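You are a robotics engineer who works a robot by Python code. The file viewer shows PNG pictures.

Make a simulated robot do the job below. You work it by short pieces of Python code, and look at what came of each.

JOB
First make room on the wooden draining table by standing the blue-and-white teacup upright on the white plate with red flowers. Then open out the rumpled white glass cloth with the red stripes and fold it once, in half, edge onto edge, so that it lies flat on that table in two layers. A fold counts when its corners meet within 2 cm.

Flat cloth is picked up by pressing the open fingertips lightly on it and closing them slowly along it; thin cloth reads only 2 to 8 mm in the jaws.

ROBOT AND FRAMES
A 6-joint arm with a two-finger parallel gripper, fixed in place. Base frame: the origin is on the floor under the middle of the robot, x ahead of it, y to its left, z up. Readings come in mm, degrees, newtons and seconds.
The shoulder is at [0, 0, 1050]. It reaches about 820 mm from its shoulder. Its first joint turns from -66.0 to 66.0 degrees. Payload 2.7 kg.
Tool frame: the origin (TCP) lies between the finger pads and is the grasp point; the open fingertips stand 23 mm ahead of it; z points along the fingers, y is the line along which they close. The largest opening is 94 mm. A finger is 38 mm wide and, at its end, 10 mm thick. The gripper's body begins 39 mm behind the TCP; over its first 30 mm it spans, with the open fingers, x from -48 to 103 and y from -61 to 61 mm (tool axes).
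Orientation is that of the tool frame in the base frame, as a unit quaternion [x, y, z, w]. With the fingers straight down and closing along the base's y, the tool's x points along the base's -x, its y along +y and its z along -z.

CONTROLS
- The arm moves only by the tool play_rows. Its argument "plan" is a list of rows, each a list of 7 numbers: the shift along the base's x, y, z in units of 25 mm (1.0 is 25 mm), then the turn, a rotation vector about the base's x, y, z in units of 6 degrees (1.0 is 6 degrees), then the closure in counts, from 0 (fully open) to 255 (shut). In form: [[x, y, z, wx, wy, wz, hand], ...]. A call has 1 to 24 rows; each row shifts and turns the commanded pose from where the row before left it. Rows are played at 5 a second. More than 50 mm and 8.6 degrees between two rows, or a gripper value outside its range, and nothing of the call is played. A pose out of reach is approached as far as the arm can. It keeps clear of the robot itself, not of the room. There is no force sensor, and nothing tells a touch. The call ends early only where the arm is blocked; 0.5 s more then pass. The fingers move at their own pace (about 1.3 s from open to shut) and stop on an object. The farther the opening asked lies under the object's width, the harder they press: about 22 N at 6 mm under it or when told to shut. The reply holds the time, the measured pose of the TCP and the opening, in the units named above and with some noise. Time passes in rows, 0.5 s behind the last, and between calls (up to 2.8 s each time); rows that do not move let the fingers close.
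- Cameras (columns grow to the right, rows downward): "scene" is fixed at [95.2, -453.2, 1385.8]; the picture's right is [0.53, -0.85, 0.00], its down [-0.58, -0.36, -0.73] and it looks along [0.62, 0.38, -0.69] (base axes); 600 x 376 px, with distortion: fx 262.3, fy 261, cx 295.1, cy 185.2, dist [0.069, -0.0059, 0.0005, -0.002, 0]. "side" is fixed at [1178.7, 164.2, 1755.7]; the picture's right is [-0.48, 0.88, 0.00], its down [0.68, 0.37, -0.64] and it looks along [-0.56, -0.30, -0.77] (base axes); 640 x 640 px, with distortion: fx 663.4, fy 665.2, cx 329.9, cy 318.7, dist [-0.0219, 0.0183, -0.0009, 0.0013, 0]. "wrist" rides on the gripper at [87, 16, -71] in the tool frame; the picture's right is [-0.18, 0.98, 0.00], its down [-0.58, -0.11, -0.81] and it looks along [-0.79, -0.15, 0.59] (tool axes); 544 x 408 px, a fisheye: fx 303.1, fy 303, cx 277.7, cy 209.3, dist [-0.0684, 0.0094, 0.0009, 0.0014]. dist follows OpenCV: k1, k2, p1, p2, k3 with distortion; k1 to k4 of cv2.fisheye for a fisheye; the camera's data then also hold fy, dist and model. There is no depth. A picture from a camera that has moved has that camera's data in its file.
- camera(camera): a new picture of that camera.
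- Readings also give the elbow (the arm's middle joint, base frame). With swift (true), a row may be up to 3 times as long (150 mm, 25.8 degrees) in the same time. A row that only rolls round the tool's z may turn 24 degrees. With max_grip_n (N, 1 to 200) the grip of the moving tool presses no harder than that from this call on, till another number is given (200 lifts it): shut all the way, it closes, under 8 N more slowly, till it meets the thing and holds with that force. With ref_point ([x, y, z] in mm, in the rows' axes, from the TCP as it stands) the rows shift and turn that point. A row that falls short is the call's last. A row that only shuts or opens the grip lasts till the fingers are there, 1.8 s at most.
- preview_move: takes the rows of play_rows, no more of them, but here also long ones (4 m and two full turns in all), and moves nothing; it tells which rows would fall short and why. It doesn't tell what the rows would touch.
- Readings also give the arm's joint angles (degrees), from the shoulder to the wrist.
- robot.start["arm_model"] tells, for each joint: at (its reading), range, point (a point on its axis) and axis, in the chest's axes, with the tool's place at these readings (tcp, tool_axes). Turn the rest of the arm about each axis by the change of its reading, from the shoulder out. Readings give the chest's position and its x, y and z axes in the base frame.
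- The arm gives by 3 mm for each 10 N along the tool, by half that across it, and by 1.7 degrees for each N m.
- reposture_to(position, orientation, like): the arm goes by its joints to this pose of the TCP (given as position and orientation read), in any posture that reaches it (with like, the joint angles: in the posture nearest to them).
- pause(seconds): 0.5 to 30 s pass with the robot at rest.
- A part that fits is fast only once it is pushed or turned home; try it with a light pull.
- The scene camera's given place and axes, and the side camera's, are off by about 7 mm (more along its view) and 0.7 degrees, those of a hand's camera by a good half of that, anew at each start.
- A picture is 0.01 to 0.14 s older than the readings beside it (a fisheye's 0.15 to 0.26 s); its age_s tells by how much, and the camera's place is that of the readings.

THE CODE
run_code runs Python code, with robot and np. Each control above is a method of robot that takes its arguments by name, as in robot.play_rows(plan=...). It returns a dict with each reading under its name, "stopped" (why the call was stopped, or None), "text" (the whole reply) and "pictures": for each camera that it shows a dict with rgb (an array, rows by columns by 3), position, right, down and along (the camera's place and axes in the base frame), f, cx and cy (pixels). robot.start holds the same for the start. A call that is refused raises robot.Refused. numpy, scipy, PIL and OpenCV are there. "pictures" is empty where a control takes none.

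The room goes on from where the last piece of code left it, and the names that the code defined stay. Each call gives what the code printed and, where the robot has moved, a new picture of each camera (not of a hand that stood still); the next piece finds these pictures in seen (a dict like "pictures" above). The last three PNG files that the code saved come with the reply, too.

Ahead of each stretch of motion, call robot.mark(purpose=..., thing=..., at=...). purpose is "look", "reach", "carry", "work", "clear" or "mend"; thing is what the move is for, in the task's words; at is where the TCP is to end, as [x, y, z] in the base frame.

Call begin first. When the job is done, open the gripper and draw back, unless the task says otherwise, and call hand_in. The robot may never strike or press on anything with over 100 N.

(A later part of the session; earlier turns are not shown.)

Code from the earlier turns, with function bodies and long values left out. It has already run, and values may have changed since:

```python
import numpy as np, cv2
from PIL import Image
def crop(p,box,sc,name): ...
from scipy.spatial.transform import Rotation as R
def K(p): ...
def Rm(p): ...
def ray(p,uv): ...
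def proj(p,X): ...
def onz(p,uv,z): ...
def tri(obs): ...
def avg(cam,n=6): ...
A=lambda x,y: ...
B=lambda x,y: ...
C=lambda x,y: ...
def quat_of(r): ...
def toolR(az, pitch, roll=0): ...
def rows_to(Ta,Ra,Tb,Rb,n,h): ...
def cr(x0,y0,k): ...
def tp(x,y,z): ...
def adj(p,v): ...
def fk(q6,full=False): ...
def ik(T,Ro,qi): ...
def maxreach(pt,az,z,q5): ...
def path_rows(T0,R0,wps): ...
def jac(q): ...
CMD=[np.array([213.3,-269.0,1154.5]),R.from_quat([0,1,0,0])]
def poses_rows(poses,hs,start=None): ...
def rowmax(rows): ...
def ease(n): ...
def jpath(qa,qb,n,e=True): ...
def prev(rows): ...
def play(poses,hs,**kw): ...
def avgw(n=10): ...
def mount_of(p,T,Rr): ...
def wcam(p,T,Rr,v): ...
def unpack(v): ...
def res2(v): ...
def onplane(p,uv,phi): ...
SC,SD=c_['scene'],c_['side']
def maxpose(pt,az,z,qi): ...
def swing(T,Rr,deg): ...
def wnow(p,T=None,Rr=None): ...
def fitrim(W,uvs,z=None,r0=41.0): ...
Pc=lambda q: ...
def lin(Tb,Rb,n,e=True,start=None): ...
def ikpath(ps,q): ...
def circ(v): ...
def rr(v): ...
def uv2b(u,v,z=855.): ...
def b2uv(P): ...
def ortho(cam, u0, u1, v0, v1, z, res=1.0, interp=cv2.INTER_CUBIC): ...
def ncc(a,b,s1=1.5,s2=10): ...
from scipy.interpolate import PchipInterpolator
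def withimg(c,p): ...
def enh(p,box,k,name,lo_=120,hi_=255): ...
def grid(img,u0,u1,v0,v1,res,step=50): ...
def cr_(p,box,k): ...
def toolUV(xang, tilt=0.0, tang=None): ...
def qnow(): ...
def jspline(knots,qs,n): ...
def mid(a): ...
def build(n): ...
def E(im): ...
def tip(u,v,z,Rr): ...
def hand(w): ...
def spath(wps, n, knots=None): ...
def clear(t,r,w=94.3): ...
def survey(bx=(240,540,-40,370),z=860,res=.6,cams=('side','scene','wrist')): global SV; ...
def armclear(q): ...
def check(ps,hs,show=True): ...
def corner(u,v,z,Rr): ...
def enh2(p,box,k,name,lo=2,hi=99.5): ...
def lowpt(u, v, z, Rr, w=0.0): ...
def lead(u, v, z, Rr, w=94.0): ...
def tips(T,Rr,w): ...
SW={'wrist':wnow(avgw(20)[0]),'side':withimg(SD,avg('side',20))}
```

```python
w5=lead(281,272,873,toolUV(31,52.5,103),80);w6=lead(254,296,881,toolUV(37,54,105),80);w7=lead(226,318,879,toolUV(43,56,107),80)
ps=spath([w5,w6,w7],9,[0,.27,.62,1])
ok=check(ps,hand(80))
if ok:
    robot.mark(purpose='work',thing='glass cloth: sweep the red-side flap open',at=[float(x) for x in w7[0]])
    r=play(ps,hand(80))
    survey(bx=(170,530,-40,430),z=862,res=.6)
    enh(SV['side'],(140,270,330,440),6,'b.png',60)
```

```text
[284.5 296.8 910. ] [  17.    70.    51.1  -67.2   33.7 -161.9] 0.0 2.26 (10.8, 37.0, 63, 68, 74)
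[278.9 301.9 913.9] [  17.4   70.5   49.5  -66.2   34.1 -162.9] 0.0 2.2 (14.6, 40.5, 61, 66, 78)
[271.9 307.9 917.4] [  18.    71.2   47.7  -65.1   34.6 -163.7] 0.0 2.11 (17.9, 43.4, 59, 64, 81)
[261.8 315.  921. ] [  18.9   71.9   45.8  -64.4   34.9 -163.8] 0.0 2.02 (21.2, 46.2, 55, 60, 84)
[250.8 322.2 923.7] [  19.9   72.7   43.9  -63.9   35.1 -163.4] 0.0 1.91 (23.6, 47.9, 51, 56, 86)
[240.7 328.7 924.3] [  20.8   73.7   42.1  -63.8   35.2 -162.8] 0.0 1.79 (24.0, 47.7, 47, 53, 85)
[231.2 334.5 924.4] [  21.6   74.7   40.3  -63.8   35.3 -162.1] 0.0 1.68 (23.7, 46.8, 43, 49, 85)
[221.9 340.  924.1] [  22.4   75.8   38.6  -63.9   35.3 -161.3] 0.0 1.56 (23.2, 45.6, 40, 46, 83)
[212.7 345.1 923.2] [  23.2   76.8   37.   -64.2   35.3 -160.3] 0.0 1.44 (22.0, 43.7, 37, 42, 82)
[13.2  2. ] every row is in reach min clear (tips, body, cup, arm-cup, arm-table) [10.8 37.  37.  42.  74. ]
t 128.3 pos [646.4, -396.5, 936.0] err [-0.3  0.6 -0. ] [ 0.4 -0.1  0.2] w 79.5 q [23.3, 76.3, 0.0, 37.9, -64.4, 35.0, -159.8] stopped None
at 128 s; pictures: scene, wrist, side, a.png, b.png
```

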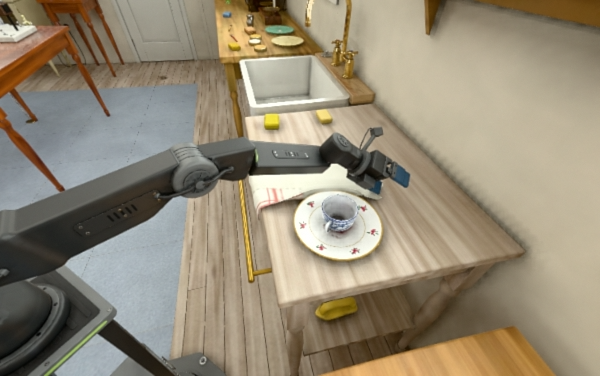

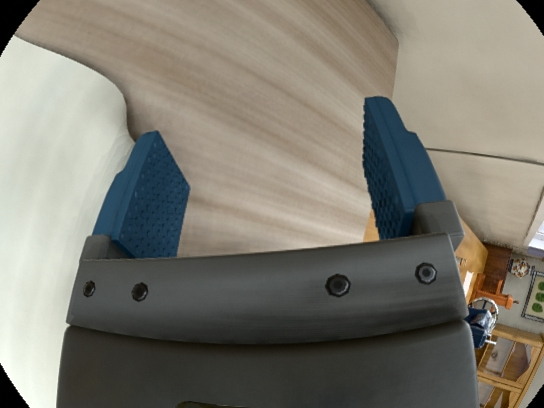

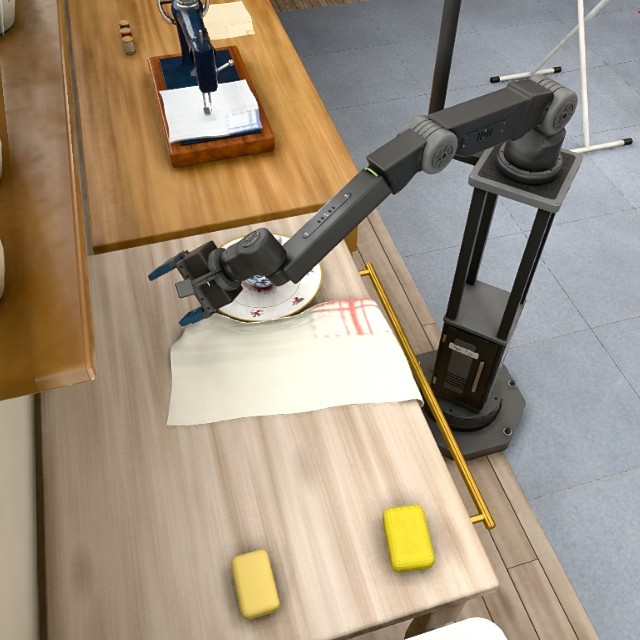

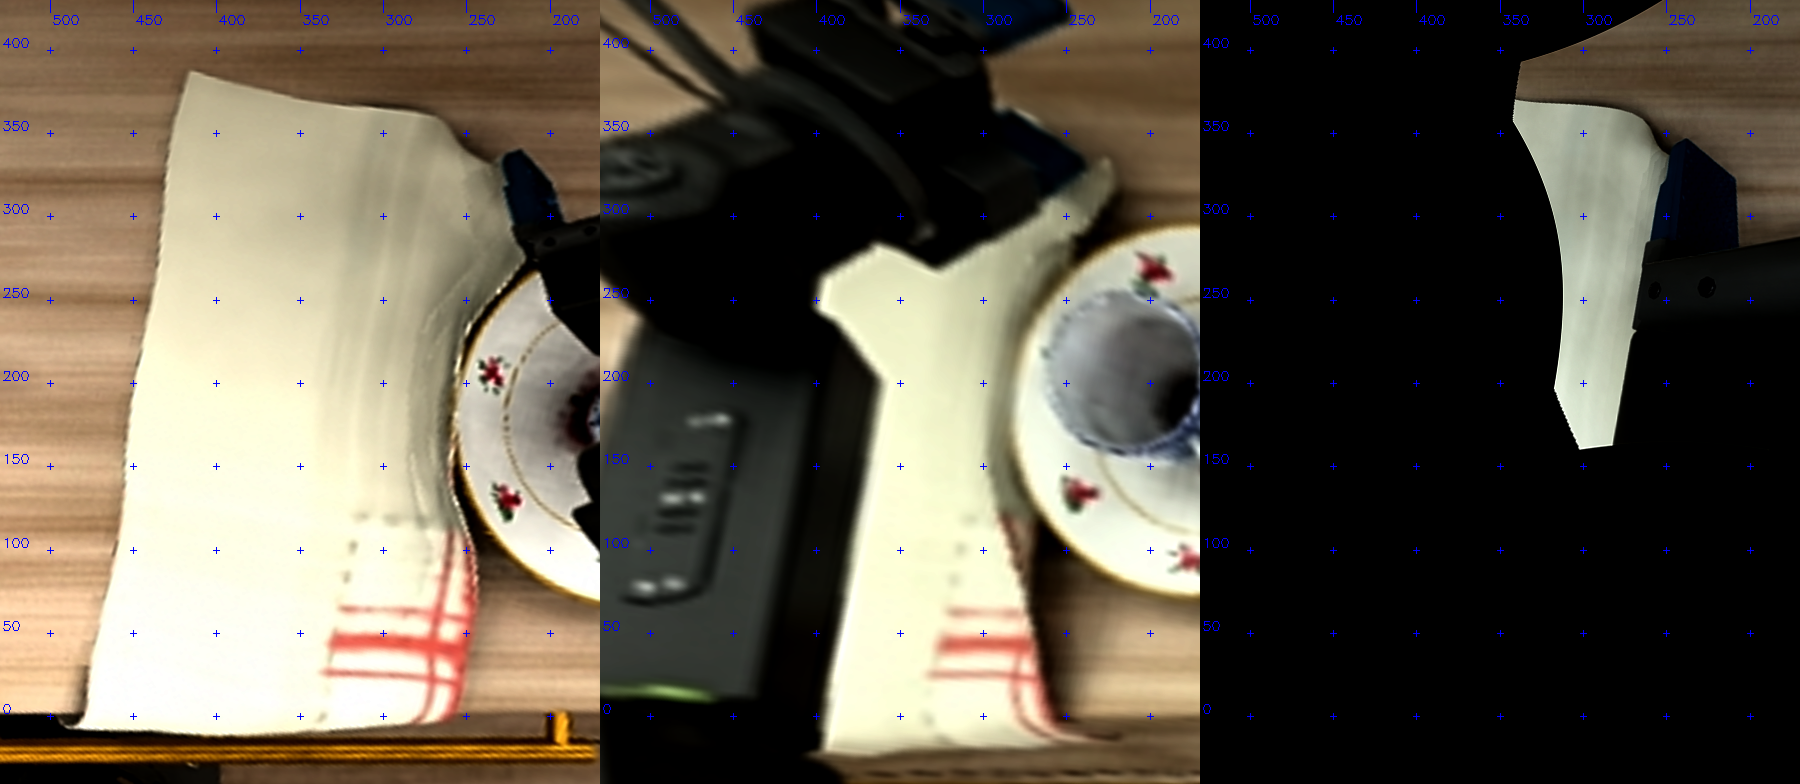

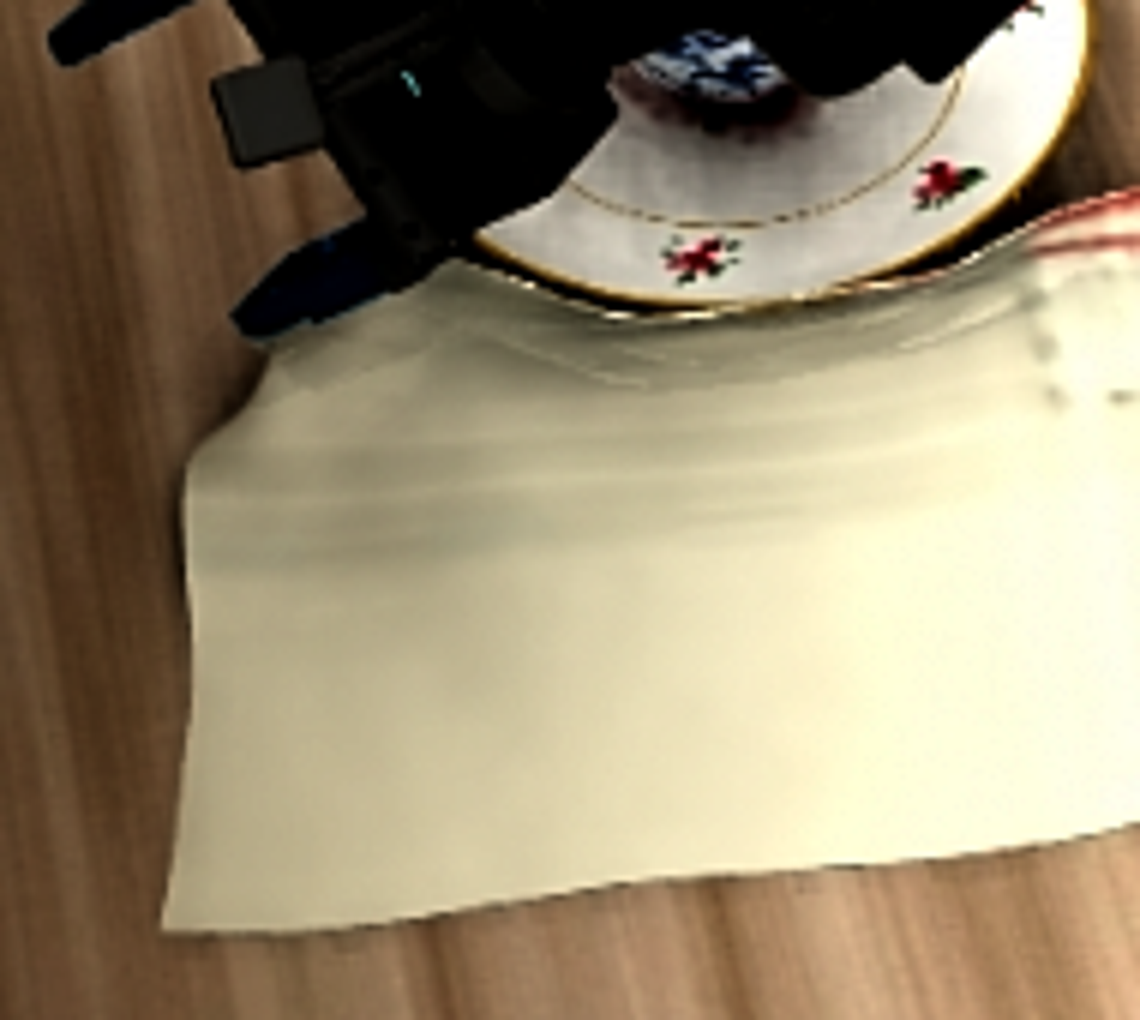

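```python
def cl2uv(F,th,x,y):
    t=np.radians(th);return np.array(F)+x*np.array([np.cos(t),np.sin(t)])+y*np.array([-np.sin(t),np.cos(t)])
P0=cl2uv((267,-70),8.5,105,265);P1=cl2uv((293,12),3,105,265);print(P0,P1)
RA=toolUV(83.5,48,83.5);RB=toolUV(78,51,78)
T,Rr=corner(*P1,859,RB);q,e=ik(T,Rr,qnow());print(q,e,np.linalg.det(jac(q)),clear(T,Rr,80),armclear(q))
w1=lead(232,314,912,toolUV(47,55,105),80)
w2=corner(285,262,925,toolUV(68,50,92))
w3=corner(*P0,885,RA)
ps=spath([w1,w2,w3],12,[0,.22,.6,1])
ok=check(ps,hand(80))
if ok:
    robot.mark(purpose='reach',thing='glass cloth: its middle, to slide it wholly onto the table',at=[float(x) for x in corner(*P0,859,RA)[0]])
    r=play(ps,hand(80))
    survey(bx=(170,530,-40,430),z=862,res=.6)
```

```text
[331.7 207.6] [384.  282.1]
[  12.5   81.4   32.7  -44.4   22.9 -124.6] 2.713500891439673e-13 0.7525150835787371 (2.0, 22.9, 103) (118, 40)
[212.2 343.5 940.4] [  23.2   74.    39.3  -63.3   35.1 -160.2] 0.0 1.61 (39.4, 61.2, 48, 52, 99)
[213.  341.6 952.4] [  23.2   71.9   41.   -61.7   34.7 -159.6] 0.0 1.7 (52.0, 74.3, 55, 61, 112)
[215.9 338.9 954.8] [  23.1   70.6   42.8  -61.    33.7 -157.1] 0.0 1.77 (55.1, 78.0, 55, 63, 115)
[228.8 328.2 952.6] [  22.3   67.9   48.   -61.9   31.6 -149.8] 0.0 1.96 (54.9, 79.1, 53, 63, 115)
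[249.2 311.1 948.9] [  20.9   64.5   54.7  -63.7   28.9 -139.5] 0.0 2.1 (54.3, 80.2, 55, 65, 113)
[271.3 292.2 944.2] [  19.3   61.6   60.8  -66.4   26.1 -128. ] 0.0 2.12 (53.7, 81.4, 55, 69, 110)
[289.6 276.  939.3] [  18.    59.6   65.4  -69.4   23.8 -117.6] 0.0 2.07 (52.7, 82.0, 61, 74, 107)
[301.8 263.9 933.9] [  17.2   58.4   68.6  -72.4   22.1 -109.1] 0.0 2.0 (50.6, 81.1, 54, 78, 102)
[312.3 252.1 927. ] [ 16.6  57.5  71.8 -76.7  20.4 -99.6] 0.0 1.92 (47.0, 77.2, 50, 81, 96)
[321.1 240.8 918.7] [ 16.2  56.7  74.7 -82.3  18.8 -89.5] 0.0 1.85 (42.0, 69.8, 50, 83, 88)
[328.1 230.1 909.4] [ 16.   56.3  77.3 -88.5  17.6 -79.2] 0.0 1.81 (35.6, 61.5, 55, 85, 79)
[333.1 220.2 899.1] [ 15.9  56.1  79.5 -94.5  16.7 -69.7] 0.0 1.79 (28.0, 52.6, 61, 86, 69)
[28.5  7.4] every row is in reach min clear (tips, body, cup, arm-cup, arm-table) [28.  52.6 48.  52.  69. ]
t 131.2 pos [638.7, -231.1, 912.7] err [-0.7 -1.2 -1.8] [-0.1 -0.  -0.1] w 79.5 q [16.1, 56.1, 0.0, 79.8, -95.8, 16.7, -68.4] stopped None
at 131 s; pictures: scene, wrist, side, a.png
```

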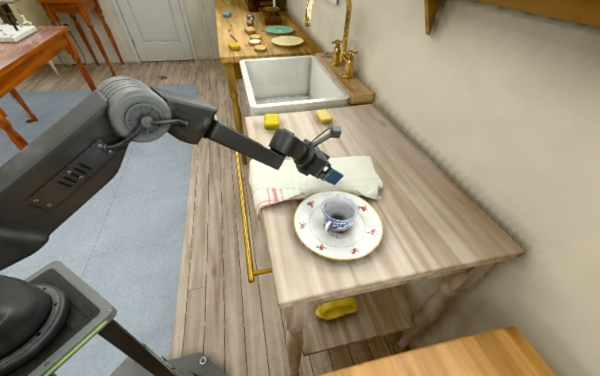

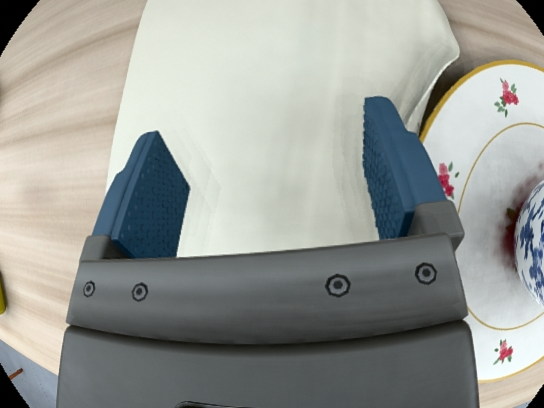

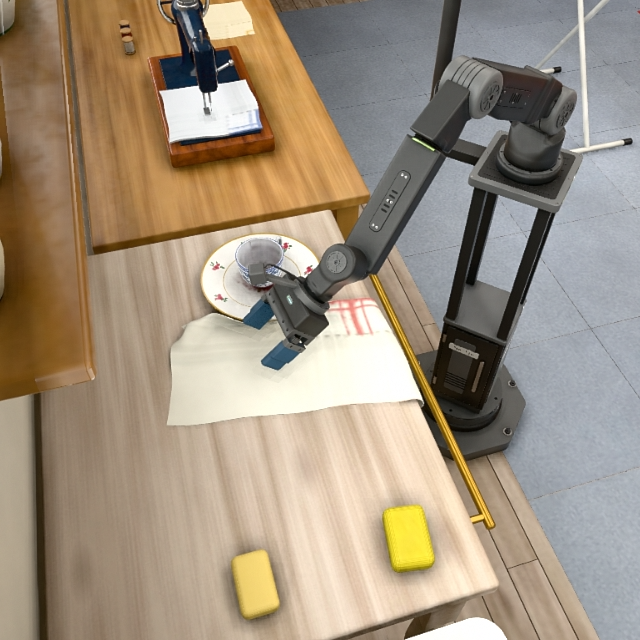

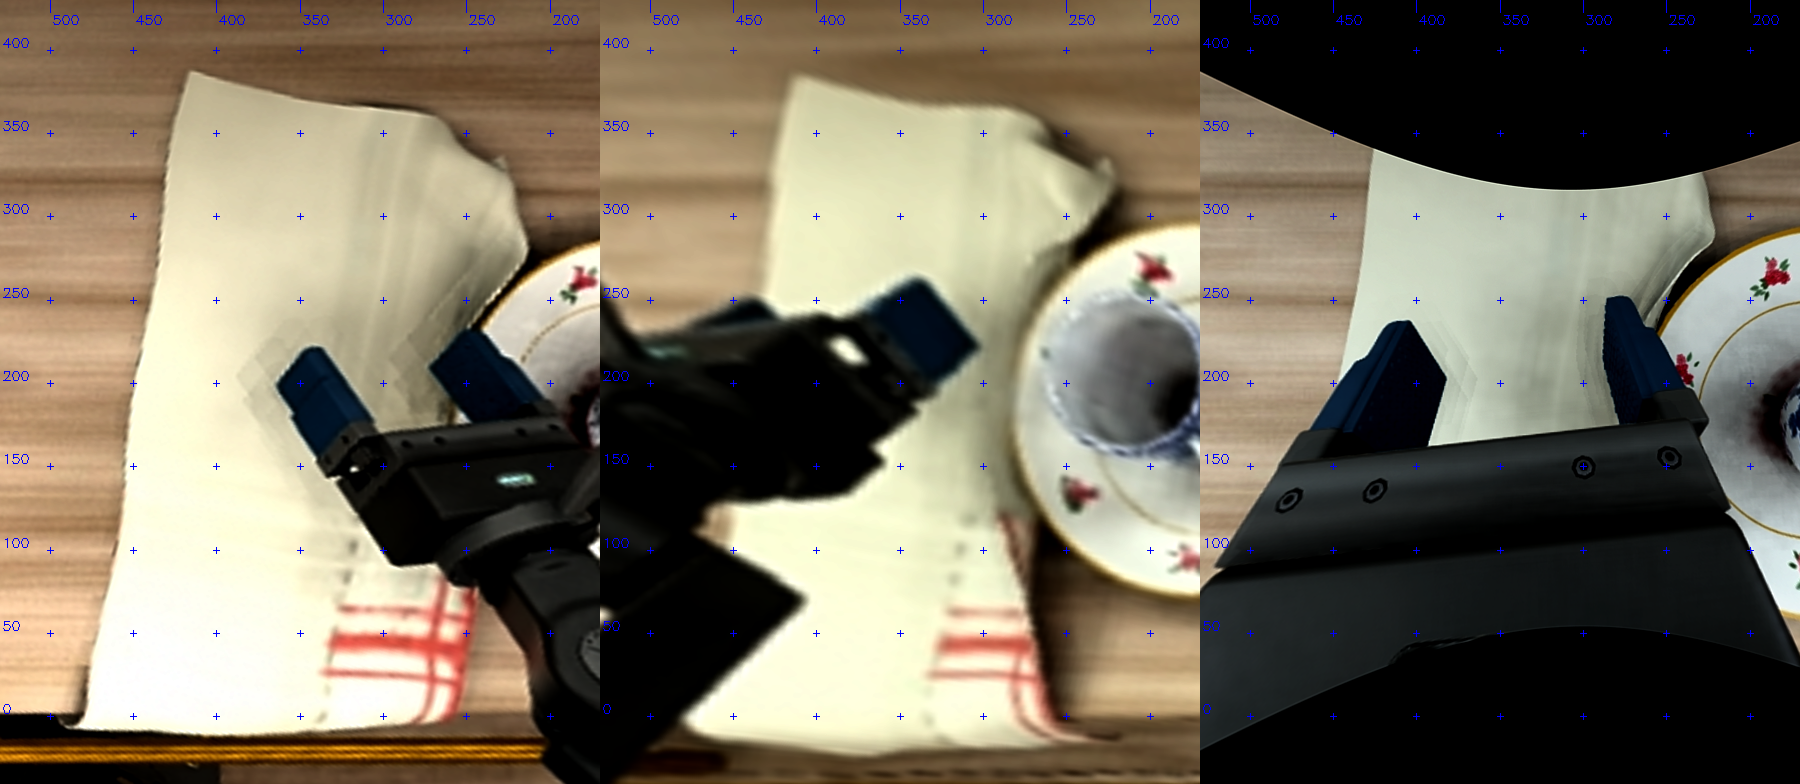

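```python
P0=cl2uv((267,-70),8.5,105,262);P1=cl2uv((293,12),3,105,262);print(P0,P1)
RA=toolUV(81.5,49,81.5);RB=toolUV(76,51,76)
a=corner(*P0,859,RA)
psA=lin(*a,4)
sv=list(CMD);CMD[0],CMD[1]=a
psB=spath([corner(P0[0]+36,P0[1]+9,859,toolUV(79.5,49.5,79.5)),corner(P1[0]-3,P0[1]+42,859,toolUV(77.5,50.3,77.5)),corner(*P1,859,RB)],12,[0,.36,.68,1])
CMD[0],CMD[1]=sv
ps=psA+[a]+psB;hs=[hand(66),hand(56)]+[hand(56)]*(len(ps)-2)
ok=check(ps,hs)
if ok:
    robot.mark(purpose='work',thing='glass cloth: slide it flat onto the table, clear of the plate',at=[float(x) for x in ps[-1][0]])
    r=play(ps,hs)
    survey(bx=(200,560,-40,490),z=861,res=.62)
```

```text
[332.1 204.6] [384.1 279.1]
[333.3 219.6 893.7] [ 16.3  56.6  79.8 -98.5  16.3 -66.2] 0.0 1.78 (22.6, 46.9, 61, 85, 64)
[333.5 218.6 886.2] [  16.8   57.2   80.1 -103.9   15.8  -61.5] 0.0 1.79 (15.0, 39.0, 61, 82, 56)
[333.8 217.7 878.7] [  17.3   57.9   80.3 -109.3   15.5  -56.8] 0.0 1.81 (7.4, 31.1, 60, 81, 48)
[334.  217.  873.3] [  17.7   58.4   80.3 -113.    15.4  -53.6] 0.0 1.82 (2.0, 25.4, 60, 80, 42)
[334.  217.  873.3] [  17.7   58.4   80.3 -113.    15.4  -53.6] 0.0 1.82 (2.0, 25.4, 60, 80, 42)
[344.4 216.4 873.4] [  16.6   59.1   79.1 -110.3   15.6  -55.9] 0.0 1.82 (2.0, 25.3, 70, 89, 42)
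[353.7 217.3 873.4] [  15.7   59.9   77.5 -107.5   15.7  -58.5] 0.0 1.79 (2.0, 25.2, 79, 97, 42)
[361.7 219.9 873.4] [  15.    60.9   75.6 -104.5   15.7  -61.5] 0.0 1.75 (2.0, 25.0, 86, 104, 42)
[368.5 224.1 873.4] [  14.4   62.1   73.4 -101.1   15.6  -64.9] 0.0 1.68 (2.0, 24.8, 92, 109, 42)
[373.9 230.2 873.5] [ 14.   63.5  70.7 -97.1  15.4 -69.2] 0.0 1.59 (2.0, 24.6, 94, 113, 41)
[377.9 238.6 873.5] [ 13.8  65.2  67.3 -92.1  15.1 -74.7] 0.0 1.46 (2.0, 24.4, 95, 115, 41)
[381.  248.  873.6] [ 13.6  67.1  63.4 -85.9  14.9 -81.4] 0.0 1.32 (2.0, 24.1, 96, 116, 41)
[383.4 257.1 873.6] [ 13.4  69.1  59.3 -78.9  14.9 -88.9] 0.0 1.19 (2.0, 23.8, 97, 117, 41)
[385.4 265.5 873.7] [ 13.2  71.2  54.9 -71.4  15.3 -96.8] 0.0 1.08 (2.0, 23.6, 98, 117, 40)
[386.6 273.9 873.7] [  13.    73.5   50.   -63.2   16.2 -105.5] 0.0 0.99 (2.0, 23.3, 99, 117, 40)
[387.2 282.3 873.7] [  12.9   76.1   44.2  -54.6   17.6 -114.8] 0.0 0.9 (2.0, 23.1, 100, 116, 40)
[387.  290.7 873.8] [  12.9   79.2   37.1  -45.8   19.8 -124.2] 0.0 0.8 (2.0, 22.9, 101, 115, 40)
[10.3  0.7] every row is in reach min clear (tips, body, cup, arm-cup, arm-table) [ 2.  22.9 60.  80.  40. ]
t 134.8 pos [724.9, -243.7, 891.4] err [-0.5 -0.6  3.2] [-0.2 -0.2 -0.4] w 56.1 q [12.9, 78.5, 0.0, 38.5, -47.9, 19.5, -121.9] stopped None
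at 135 s; pictures: scene, wrist, side, a.png
```

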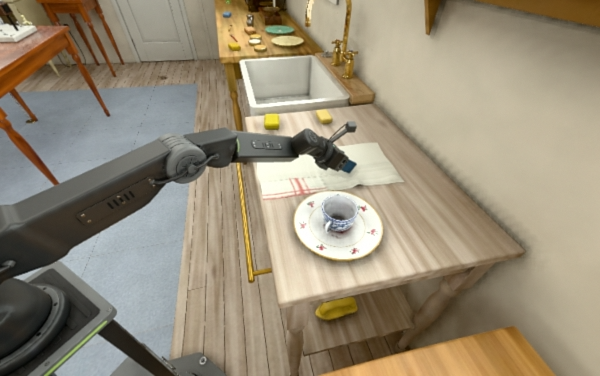

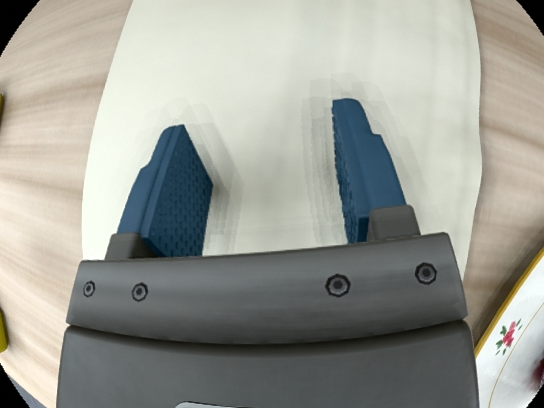

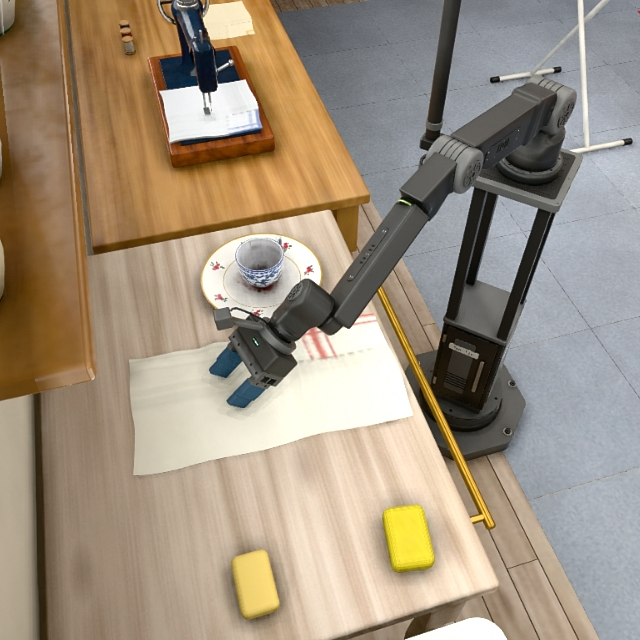

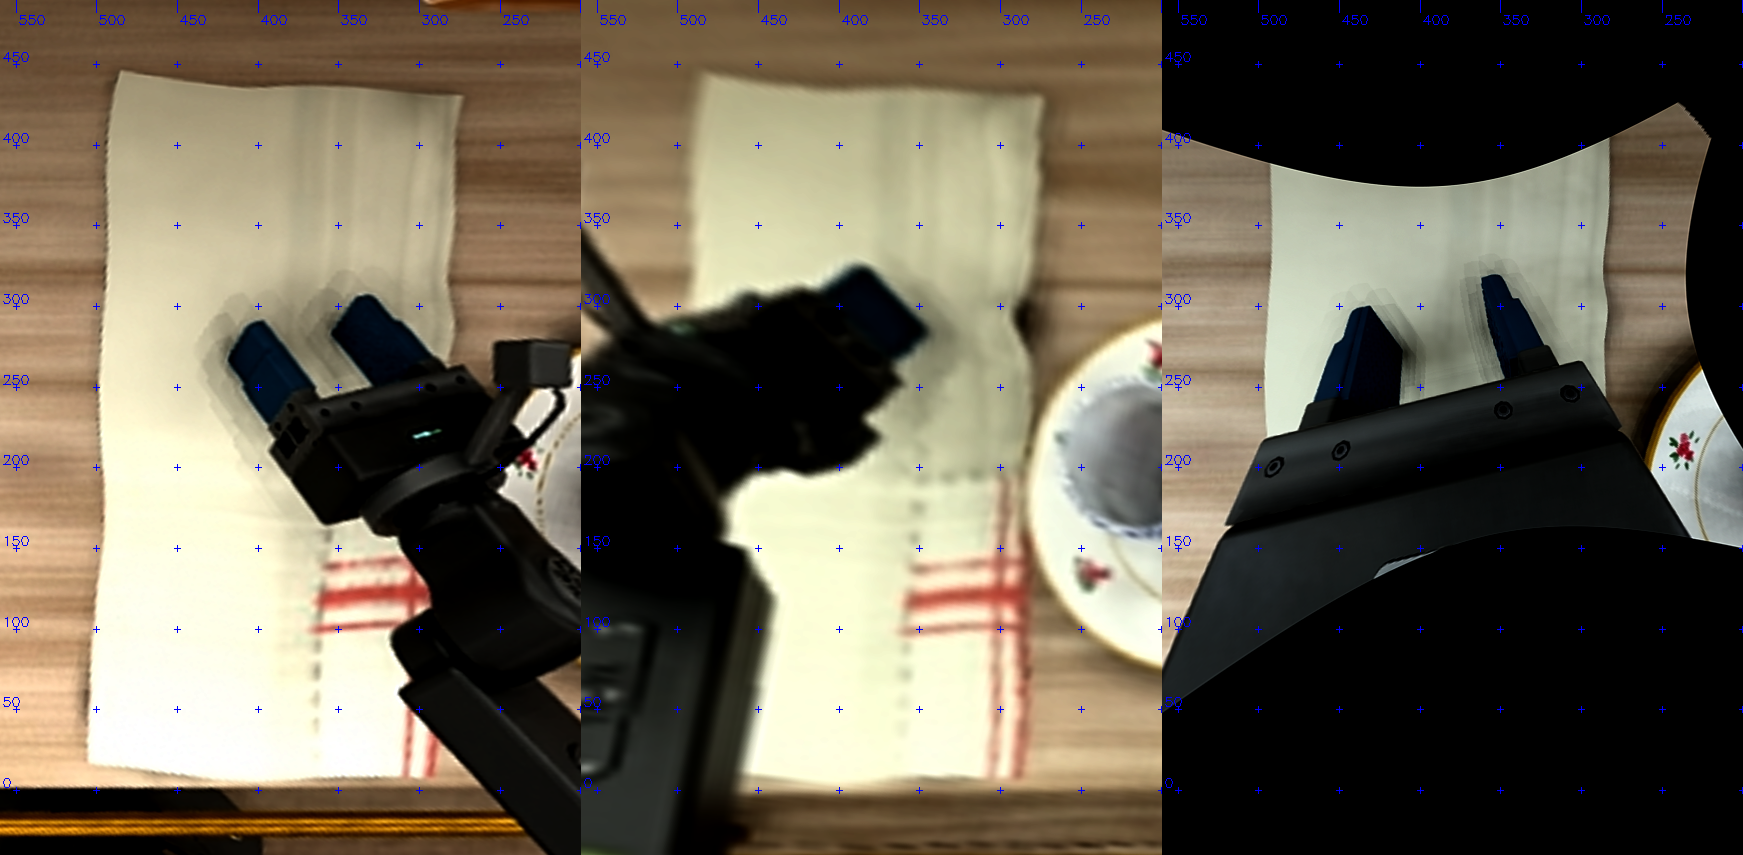

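```python
FLAT=dict(SV)
a=corner(*P1,859.7,RB)
hs=[hand(w) for w in (46,36,26,17,9)]+[255,255]
robot.mark(purpose='reach',thing='glass cloth: pinch beyond its middle',at=[float(x) for x in a[0]])
r=play([a]*7,hs)
w1=corner(384,266,897,toolUV(76,49,76));w2=corner(385,225,922,toolUV(76,45,76));w3=corner(387,186,917,toolUV(76,40,76));w4=corner(388,176,897,toolUV(76,38,76))
ps=spath([w1,w2,w3,w4],13,[0,.27,.56,.82,1])
if r['width']>1.2 and check(ps,255,show=False):
    robot.mark(purpose='work',thing='glass cloth: draw its far half nearer for the fold',at=[float(x) for x in w4[0]])
    r=play(ps,255)
survey(bx=(200,560,-40,450),z=861,res=.6)
```

```text
t 138.5 pos [725.4, -243.5, 891.5] err [-0.  -0.4  2.6] [ 0.  -0.2 -0.4] w 2.2 q [12.9, 78.5, 0.0, 38.4, -47.7, 19.4, -121.9] stopped None
[13.9  1.6] every row is in reach min clear (tips, body, cup, arm-cup, arm-table) [ 14.8  36.2 101.  119.   53. ]
t 141.5 pos [660.0, -170.9, 925.9] err [-1.1 -0.  -0.9] [-0.  -0.1 -0.3] w 2.3 q [7.7, 57.4, 0.0, 67.7, -37.7, 23.8, -125.6] stopped None
at 142 s; pictures: scene, wrist, side, a.png
```

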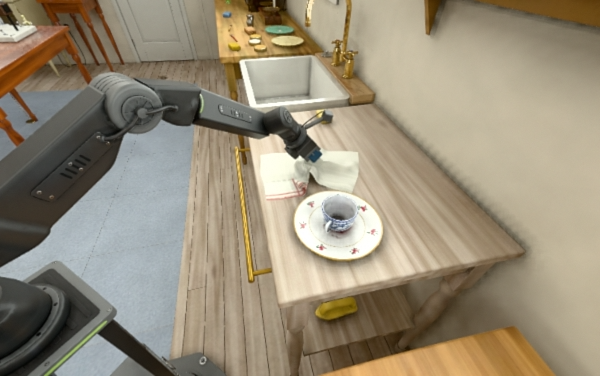

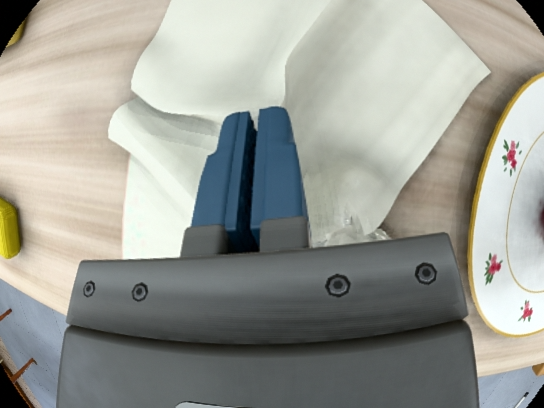

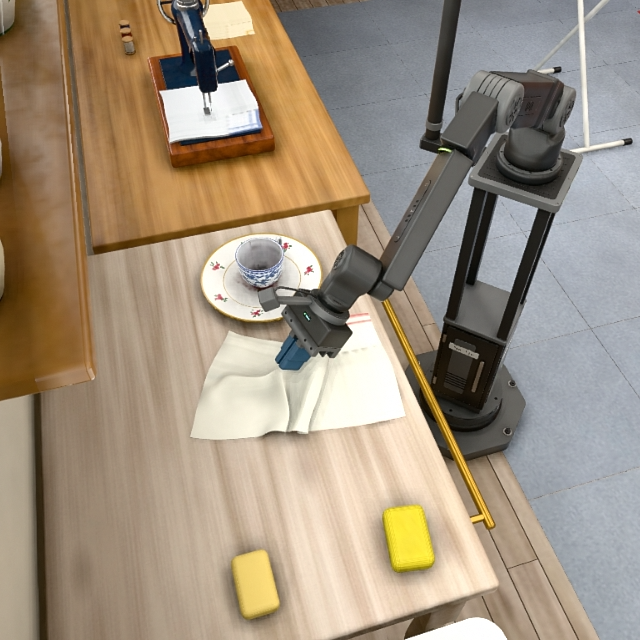

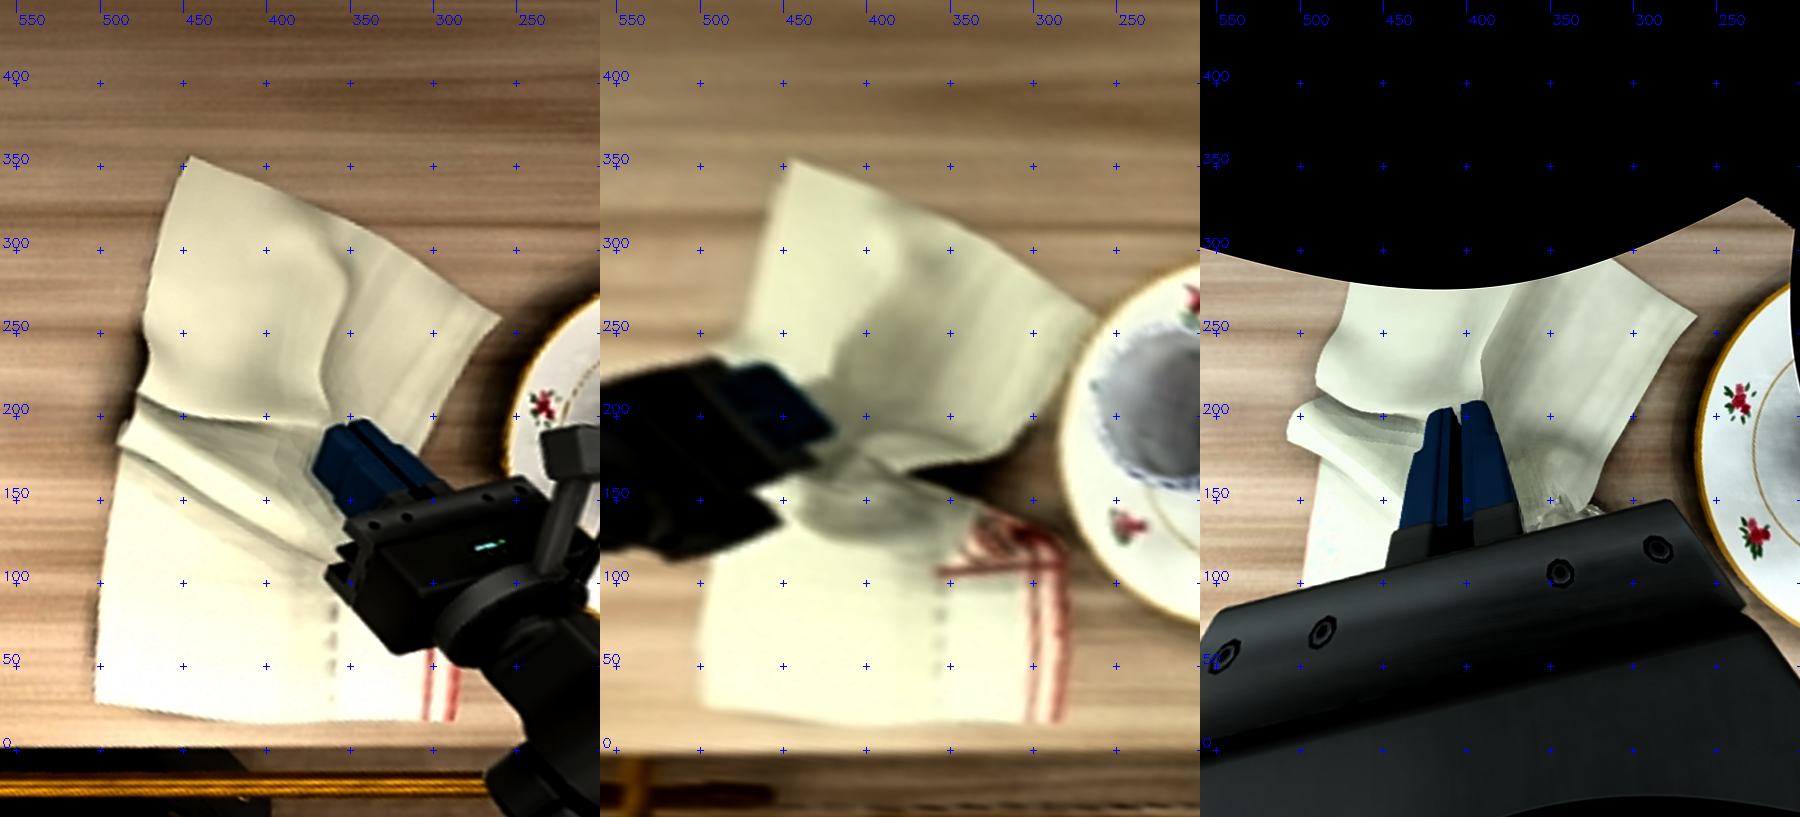

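```python
enh(SV['side'],(180,290,420,455),5.5,'b.png',90)
enh(SV['scene'],(250,125,375,210),10,'c.png',60)
enh(SV['wrist'],(90,0,510,270),3,'d.png',90)
```

```text
at 142 s; pictures: b.png, c.png, d.png
```

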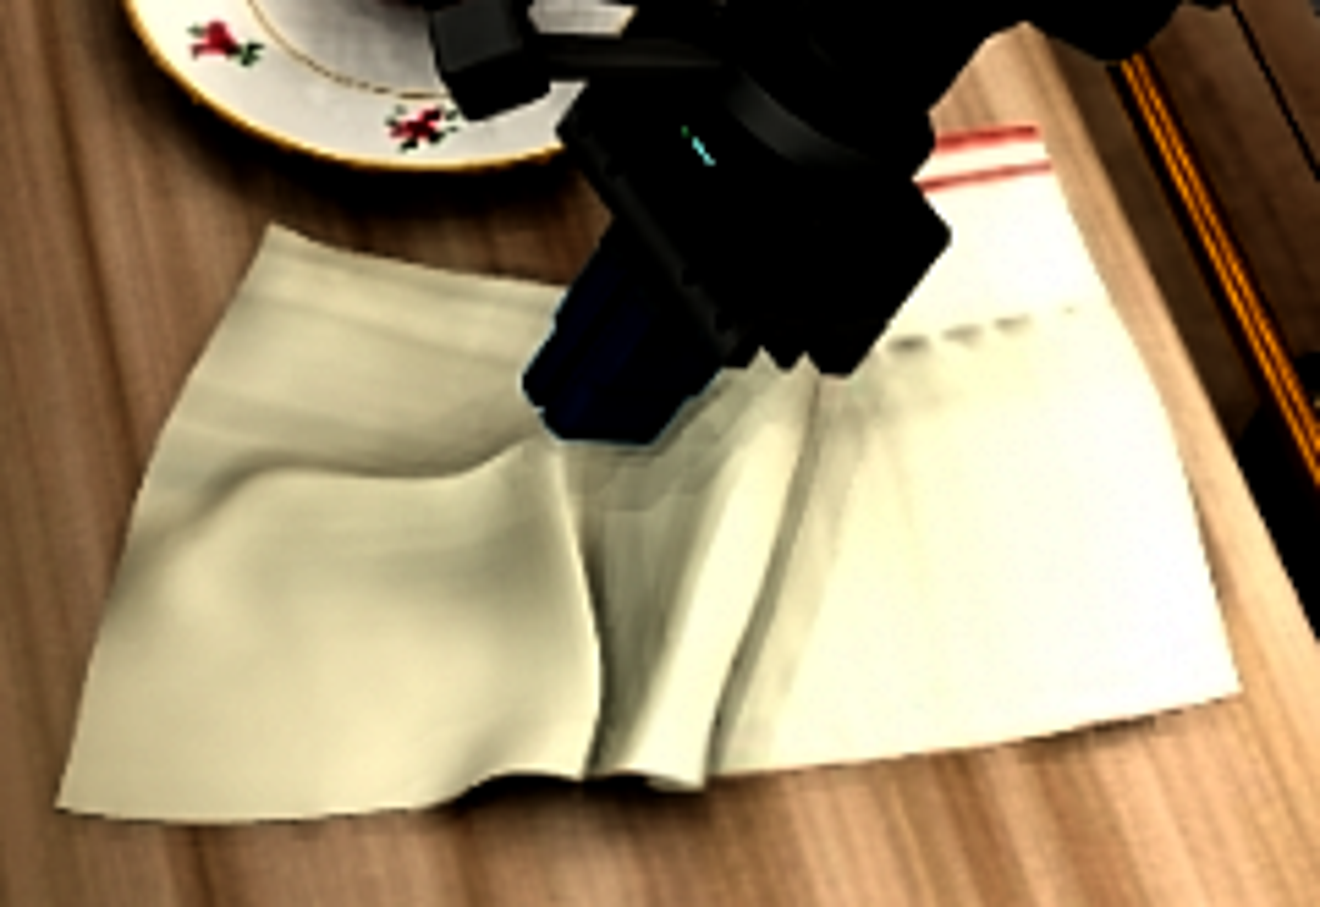

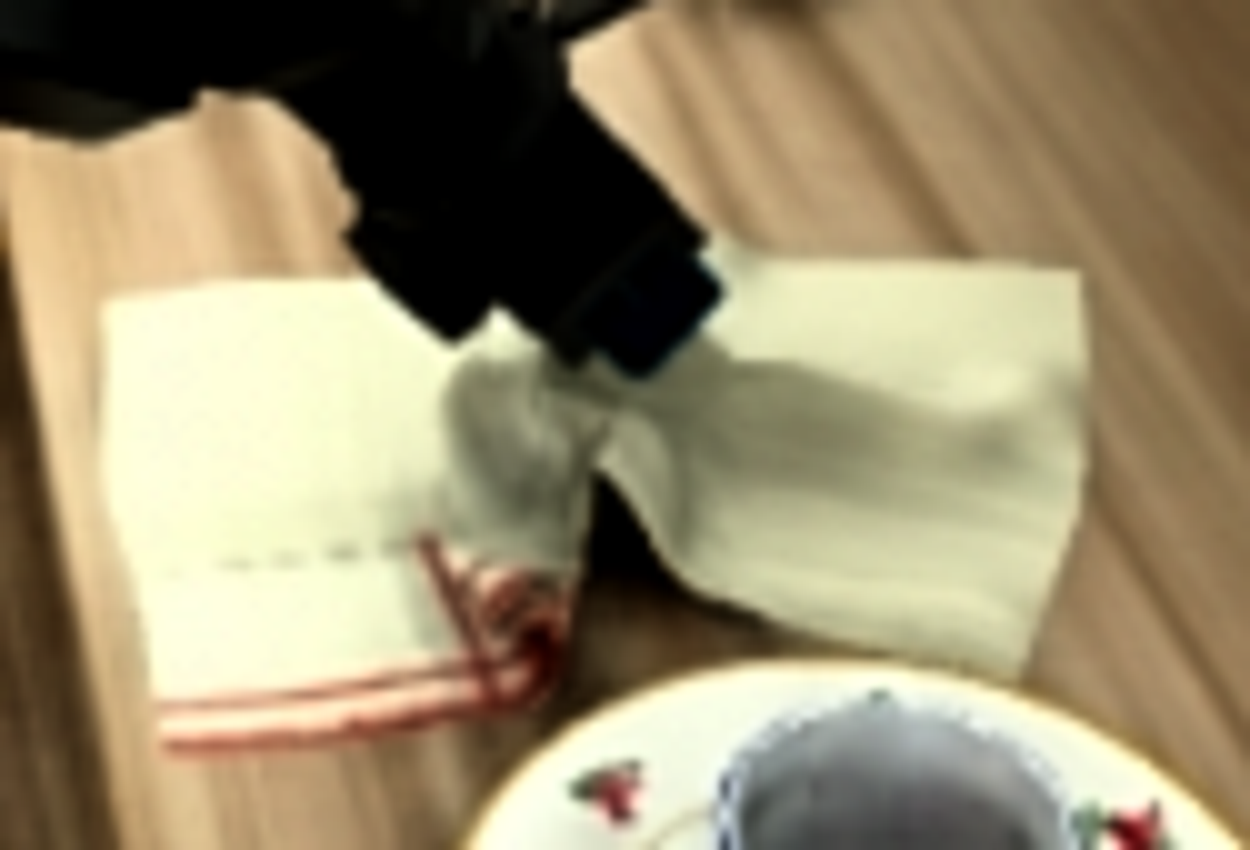

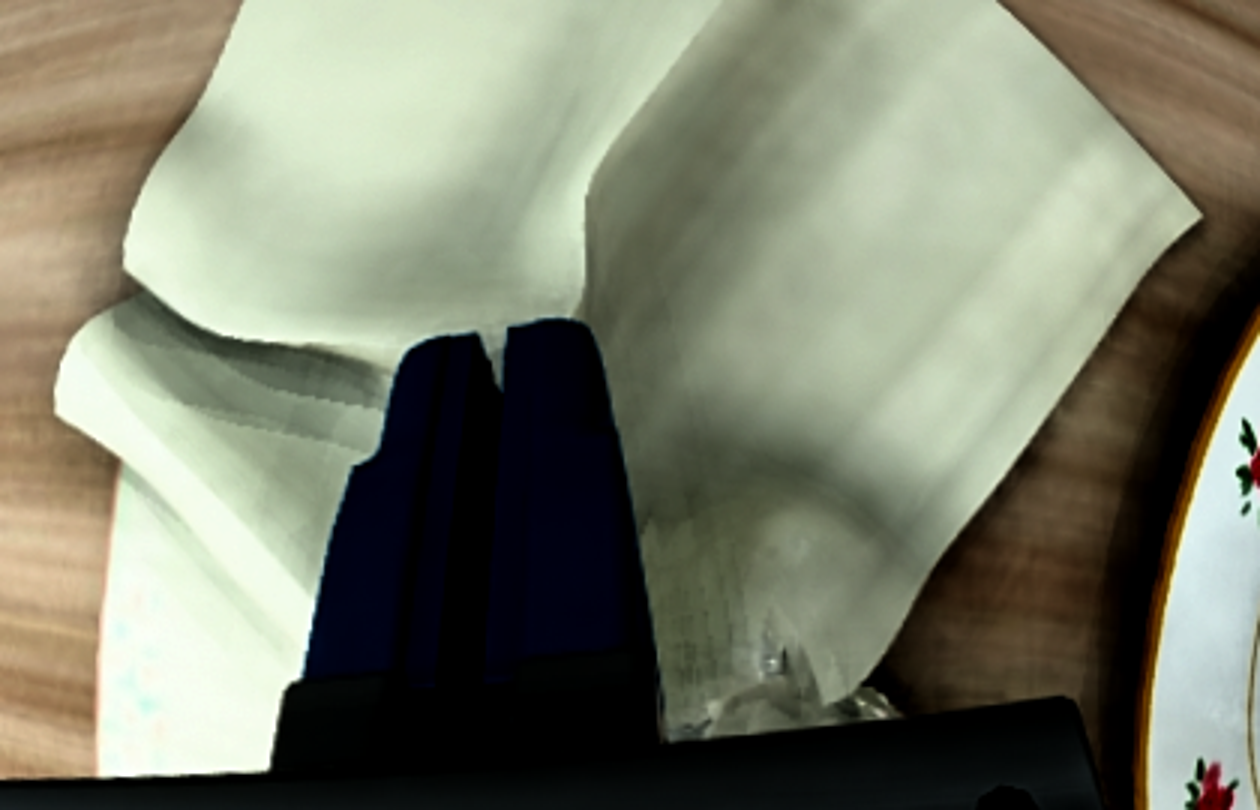

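```python
import time, scipy.sparse as sp
from scipy.spatial import cKDTree
from PIL import ImageDraw
class Cl:
    def __init__(s,nx=10,ny=19,Lg=25.,mu=.6,muc=.5,diag=0,shear=.3,W=216.,L=428.,F=(288,10),th=2.):
        s.nx,s.ny,s.mu,s.muc=nx,ny,mu,muc
        X,Y=np.meshgrid(np.linspace(0,W,nx),np.linspace(0,L,ny));s.r=np.c_[X.ravel(),Y.ravel()];n=s.n=nx*ny
        s.x=np.array([list(cl2uv(F,th,*p))+[0.] for p in s.r]);s.v=np.zeros((n,3));s.t=0
        I=lambda i,j:j*nx+i;s.I=I;T=[]
        for j in range(ny-1):
            for i in range(nx-1):
                a,b,c,d=I(i,j),I(i+1,j),I(i+1,j+1),I(i,j+1)
                T+=[(a,b,c),(a,c,d)] if (diag==0 or (diag==2 and (i+j)%2==0)) else [(a,b,d),(b,c,d)]
        s.T=T=np.array(T);ed={}
        for t in T:
            for k in range(3): ed.setdefault(tuple(sorted((t[k],t[(k+1)%3]))),[]).append(t[(k+2)%3])
        E_=np.array(list(ed));m=len(E_);s.E=E_
        s.D=sp.csr_matrix((np.r_[np.ones(m),-np.ones(m)],(np.r_[:m,:m],np.r_[E_[:,1],E_[:,0]])),shape=(m,n));s.DT=s.D.T.tocsr()
        d=s.D@s.r;s.l=np.hypot(*d.T);hh=W/(nx-1);A=hh*L/(ny-1)/2
        s.m=np.bincount(T.ravel(),minlength=n)*A/3*.5+A
        s.m*=W*L/s.m.sum()
        s.k=np.where(np.abs(d).min(1)>1,shear,1.)*2*A*3.5e5
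        Q=np.zeros((n,n));r3=np.c_[s.r,np.zeros(n)];cot=lambda a,b:a@b/np.linalg.norm(np.cross(a,b))
        for (a,b),o in ed.items():
            if len(o)==2:
                c,d_=o;e0=r3[b]-r3[a];c1=cot(e0,r3[c]-r3[a]);c2=cot(e0,r3[d_]-r3[a]);c3=cot(-e0,r3[c]-r3[b]);c4=cot(-e0,r3[d_]-r3[b])
                K=np.array([c3+c4,c1+c2,-c1-c3,-c2-c4]);ix=[a,b,c,d_];Q[np.ix_(ix,ix)]+=np.outer(K,K)/(2*A)
        s.Q=sp.csr_matrix(Q*9810*Lg**3);s.dt=6e-4;s.pairs=None;s.hh=hh
        s.far=np.linalg.norm(s.r[:,None]-s.r[T].mean(1)[None],axis=2)>1.45*hh
        s.side=np.zeros((n,len(T)),np.int8)
    def broad(s):
        x=s.x;P=x[s.T];c=P.mean(1);N=np.cross(P[:,1]-P[:,0],P[:,2]-P[:,0]);N/=np.linalg.norm(N,axis=1)[:,None]
        M=cKDTree(x).sparse_distance_matrix(cKDTree(c),s.hh*.85+4,output_type='ndarray');i,t=M['i'],M['j'];k=s.far[i,t];i,t=i[k],t[k]
        d=((x[i]-c[t])*N[t]).sum(1);old=s.side[i,t];sd=np.where((old!=0)&(np.abs(d)<3.),old,np.sign(d)).astype(np.int8)
        e1_=P[t,1]-P[t,0];e2_=P[t,2]-P[t,0];w=x[i]-P[t,0];a=(e1_*e1_).sum(1);b=(e1_*e2_).sum(1);cc=(e2_*e2_).sum(1);p=(w*e1_).sum(1);q=(w*e2_).sum(1);de=a*cc-b*b
        b1=(cc*p-b*q)/de;b2=(a*q-b*p)/de;bc=np.c_[1-b1-b2,b1,b2];k0=bc.min(1)>-.3
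        s.side[:]=0;s.side[i[k0],t[k0]]=sd[k0]
        k=(bc.min(1)>-.08)&(np.abs(d)<9);i,t,bc,sd=i[k],t[k],np.clip(bc[k],0,1),sd[k]
        if len(i)==0: s.pairs=None;return
        bc/=bc.sum(1)[:,None];m=len(i)
        J=sp.csr_matrix((np.c_[np.ones(m),-bc].ravel(),(np.repeat(np.arange(m),4),np.c_[i,s.T[t]].ravel())),shape=(m,s.n))
        s.pairs=(J,J.T.tocsr(),N[t]*sd[:,None])
    def run(s,T,pin=None,obst=None):
        dt=s.dt;im=1/s.m[:,None];mm=s.m.mean()
        for k in range(int(T/dt)):
            if k%12==0:
                s.broad()
                if pin is not None: ids,p0=pin(k*dt/T);p1=pin(min(1,(k+12)*dt/T))[1]
            x=s.x;d=s.D@x;ln=np.sqrt(np.einsum('ij,ij->i',d,d));dv=np.einsum('ij,ij->i',s.D@s.v,d)/ln
            f=-(s.DT@(d*((s.k*(ln-s.l+dv*1.5e-4))/ln)[:,None]))-s.Q@(x+s.v*.004)
            v=s.v*(1-4*dt)+f*im*dt;v[:,2]-=9810*dt
            if s.pairs is not None:
                J,JT,N=s.pairs;g=np.maximum(4-np.einsum('ij,ij->i',J@x,N),0);rv=J@v;vn=np.einsum('ij,ij->i',rv,N)
                jn=np.maximum(g*6e4*dt-vn*.08*(g>0),0);vt=rv-N*vn[:,None];nt=np.sqrt(np.einsum('ij,ij->i',vt,vt))+1e-9
                v+=JT@(N*jn[:,None]-vt*np.minimum(.18,s.muc*jn/nt)[:,None])*(mm*im)
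            xn=x+v*dt
            zf=-np.where(xn[:,1]<4,(4-xn[:,1])**2/20,0)*1.0-np.where(xn[:,1]<-6,1e3,0)
            dn=np.maximum(zf-xn[:,2],0)*(x[:,2]>zf-3);xn[:,2]+=dn;dx=xn[:,:2]-x[:,:2]
            xn[:,:2]-=dx*np.minimum(1,s.mu*dn/(np.hypot(dx[:,0],dx[:,1])+1e-9))[:,None]
            if obst is not None: xn=obst(k*dt/T,x,xn)
            if pin is not None: xn[ids]=p0+(p1-p0)*((k%12+1)/12)
            s.v=(xn-x)/dt;s.x=xn
        s.v*=0 if pin is None else 1
    def corners(s): return np.round(s.x[[0,s.nx-1,s.n-s.nx,s.n-1]],0).tolist()
    def draw(s,title='',bx=(200,600,-70,470),res=1.25):
        w,h=int((bx[1]-bx[0])/res),int((bx[3]-bx[2])/res);im=Image.new('RGB',(w,h),(150,120,90));dr=ImageDraw.Draw(im)
        pj=lambda p:((bx[1]-p[0])/res,(bx[3]-p[1])/res)
        dr.rectangle([0,pj((0,0))[1],w,h],fill=(40,40,40));a=pj((268,288));b=pj((50,70));dr.ellipse([a[0],a[1],b[0],b[1]],fill=(200,200,230))
        P=s.x[s.T];N=np.cross(P[:,1]-P[:,0],P[:,2]-P[:,0]);N/=np.linalg.norm(N,axis=1)[:,None]
        for t in np.argsort(P[:,:,2].mean(1)):
            n_=N[t]*np.sign(N[t,2]);l=.6+.4*n_@np.array([.45,-.45,.77]);c=np.array([255,255,240]) if N[t,2]>0 else np.array([150,200,255])
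            dr.polygon([pj(p) for p in P[t]],fill=tuple((c*l).astype(int)),outline=tuple((c*l*.88).astype(int)))
        for ids,c in((np.arange(s.ny)*s.nx,'red'),(np.arange(s.ny)*s.nx+s.nx-1,'green'),(np.arange(s.nx)+s.n-s.nx,'blue'),(np.arange(s.nx),'black')): dr.line([pj(p) for p in s.x[ids]],fill=c,width=2)
        dr.text((3,3),title+' zmax %d'%s.x[:,2].max(),fill='white');return np.array(im)
def Ruv(head,pitch=0.,roll=0.):
    # local axes: 0 across the jaws, 1 along the pad (heading), 2 up
    return R.from_euler('z',head-90,degrees=True)*R.from_euler('x',pitch,degrees=True)*R.from_euler('y',roll,degrees=True)
def carry(c,ids,loc,wps,T,kn=None):
    W=np.array(wps,float);f=PchipInterpolator(np.linspace(0,1,len(W)) if kn is None else kn,W,axis=0)
    def pin(a):
        w=f(a);return ids,w[:3]+Ruv(*w[3:]).apply(loc)
    c.run(T,pin)
def gather(c,ids,loc,pose,T=.7):
    p0=c.x[ids].copy();p1=np.array(pose[:3])+Ruv(*pose[3:]).apply(loc)
    def pin(a):
        p=p0+(p1-p0)*a;p[:,2]=p0[:,2]+(p1[:,2]-p0[:,2])*np.sqrt(max(2*a-a*a,0));return ids,p
    c.run(T,pin)
def pleat(c):
    i=int(round(101/c.hh));j=int(round(268/c.hh));h=c.hh
    ids=[c.I(i-1,j),c.I(i,j),c.I(i+1,j)];loc=np.array([[-3,0,0],[0,0,h-.3],[3,0,0]])
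    gather(c,ids,loc,(384,279,0,76,0))
    carry(c,ids,loc,[(384,279,0,76,0),(384,266,36,76,-2),(385,225,61,76,-6),(387,186,56,76,-11),(388,176,36,76,-13)],2.4,[0,.27,.56,.82,1])
    carry(c,ids,loc,[(388,176,36,76,-13)]*2,.3);return ids,loc
t0=time.time();ims=[];SIM={}
for Lg,dg in[(20,0),(20,1),(28,0),(28,1)]:
    c=Cl(Lg=Lg,diag=dg);pleat(c);SIM[Lg,dg]=c;ims.append(c.draw('Lg%d d%d'%(Lg,dg)));print(Lg,dg,c.corners(),round(time.time()-t0,1))
Image.fromarray(np.hstack(ims)).save('b.png')
```

```text
20 0 [[290.0, -0.0, -1.0], [505.0, 25.0, 0.0], [326.0, 338.0, 0.0], [446.0, 347.0, 0.0]] 3.2
20 1 [[290.0, 29.0, 0.0], [504.0, 7.0, 0.0], [319.0, 332.0, 0.0], [439.0, 352.0, 0.0]] 6.1
28 0 [[287.0, 12.0, 0.0], [503.0, 21.0, 0.0], [320.0, 338.0, 0.0], [440.0, 354.0, 0.0]] 8.5
28 1 [[286.0, 21.0, 0.0], [502.0, 13.0, 0.0], [312.0, 333.0, 0.0], [431.0, 357.0, 0.0]] 10.8
at 142 s; pictures: b.png
```

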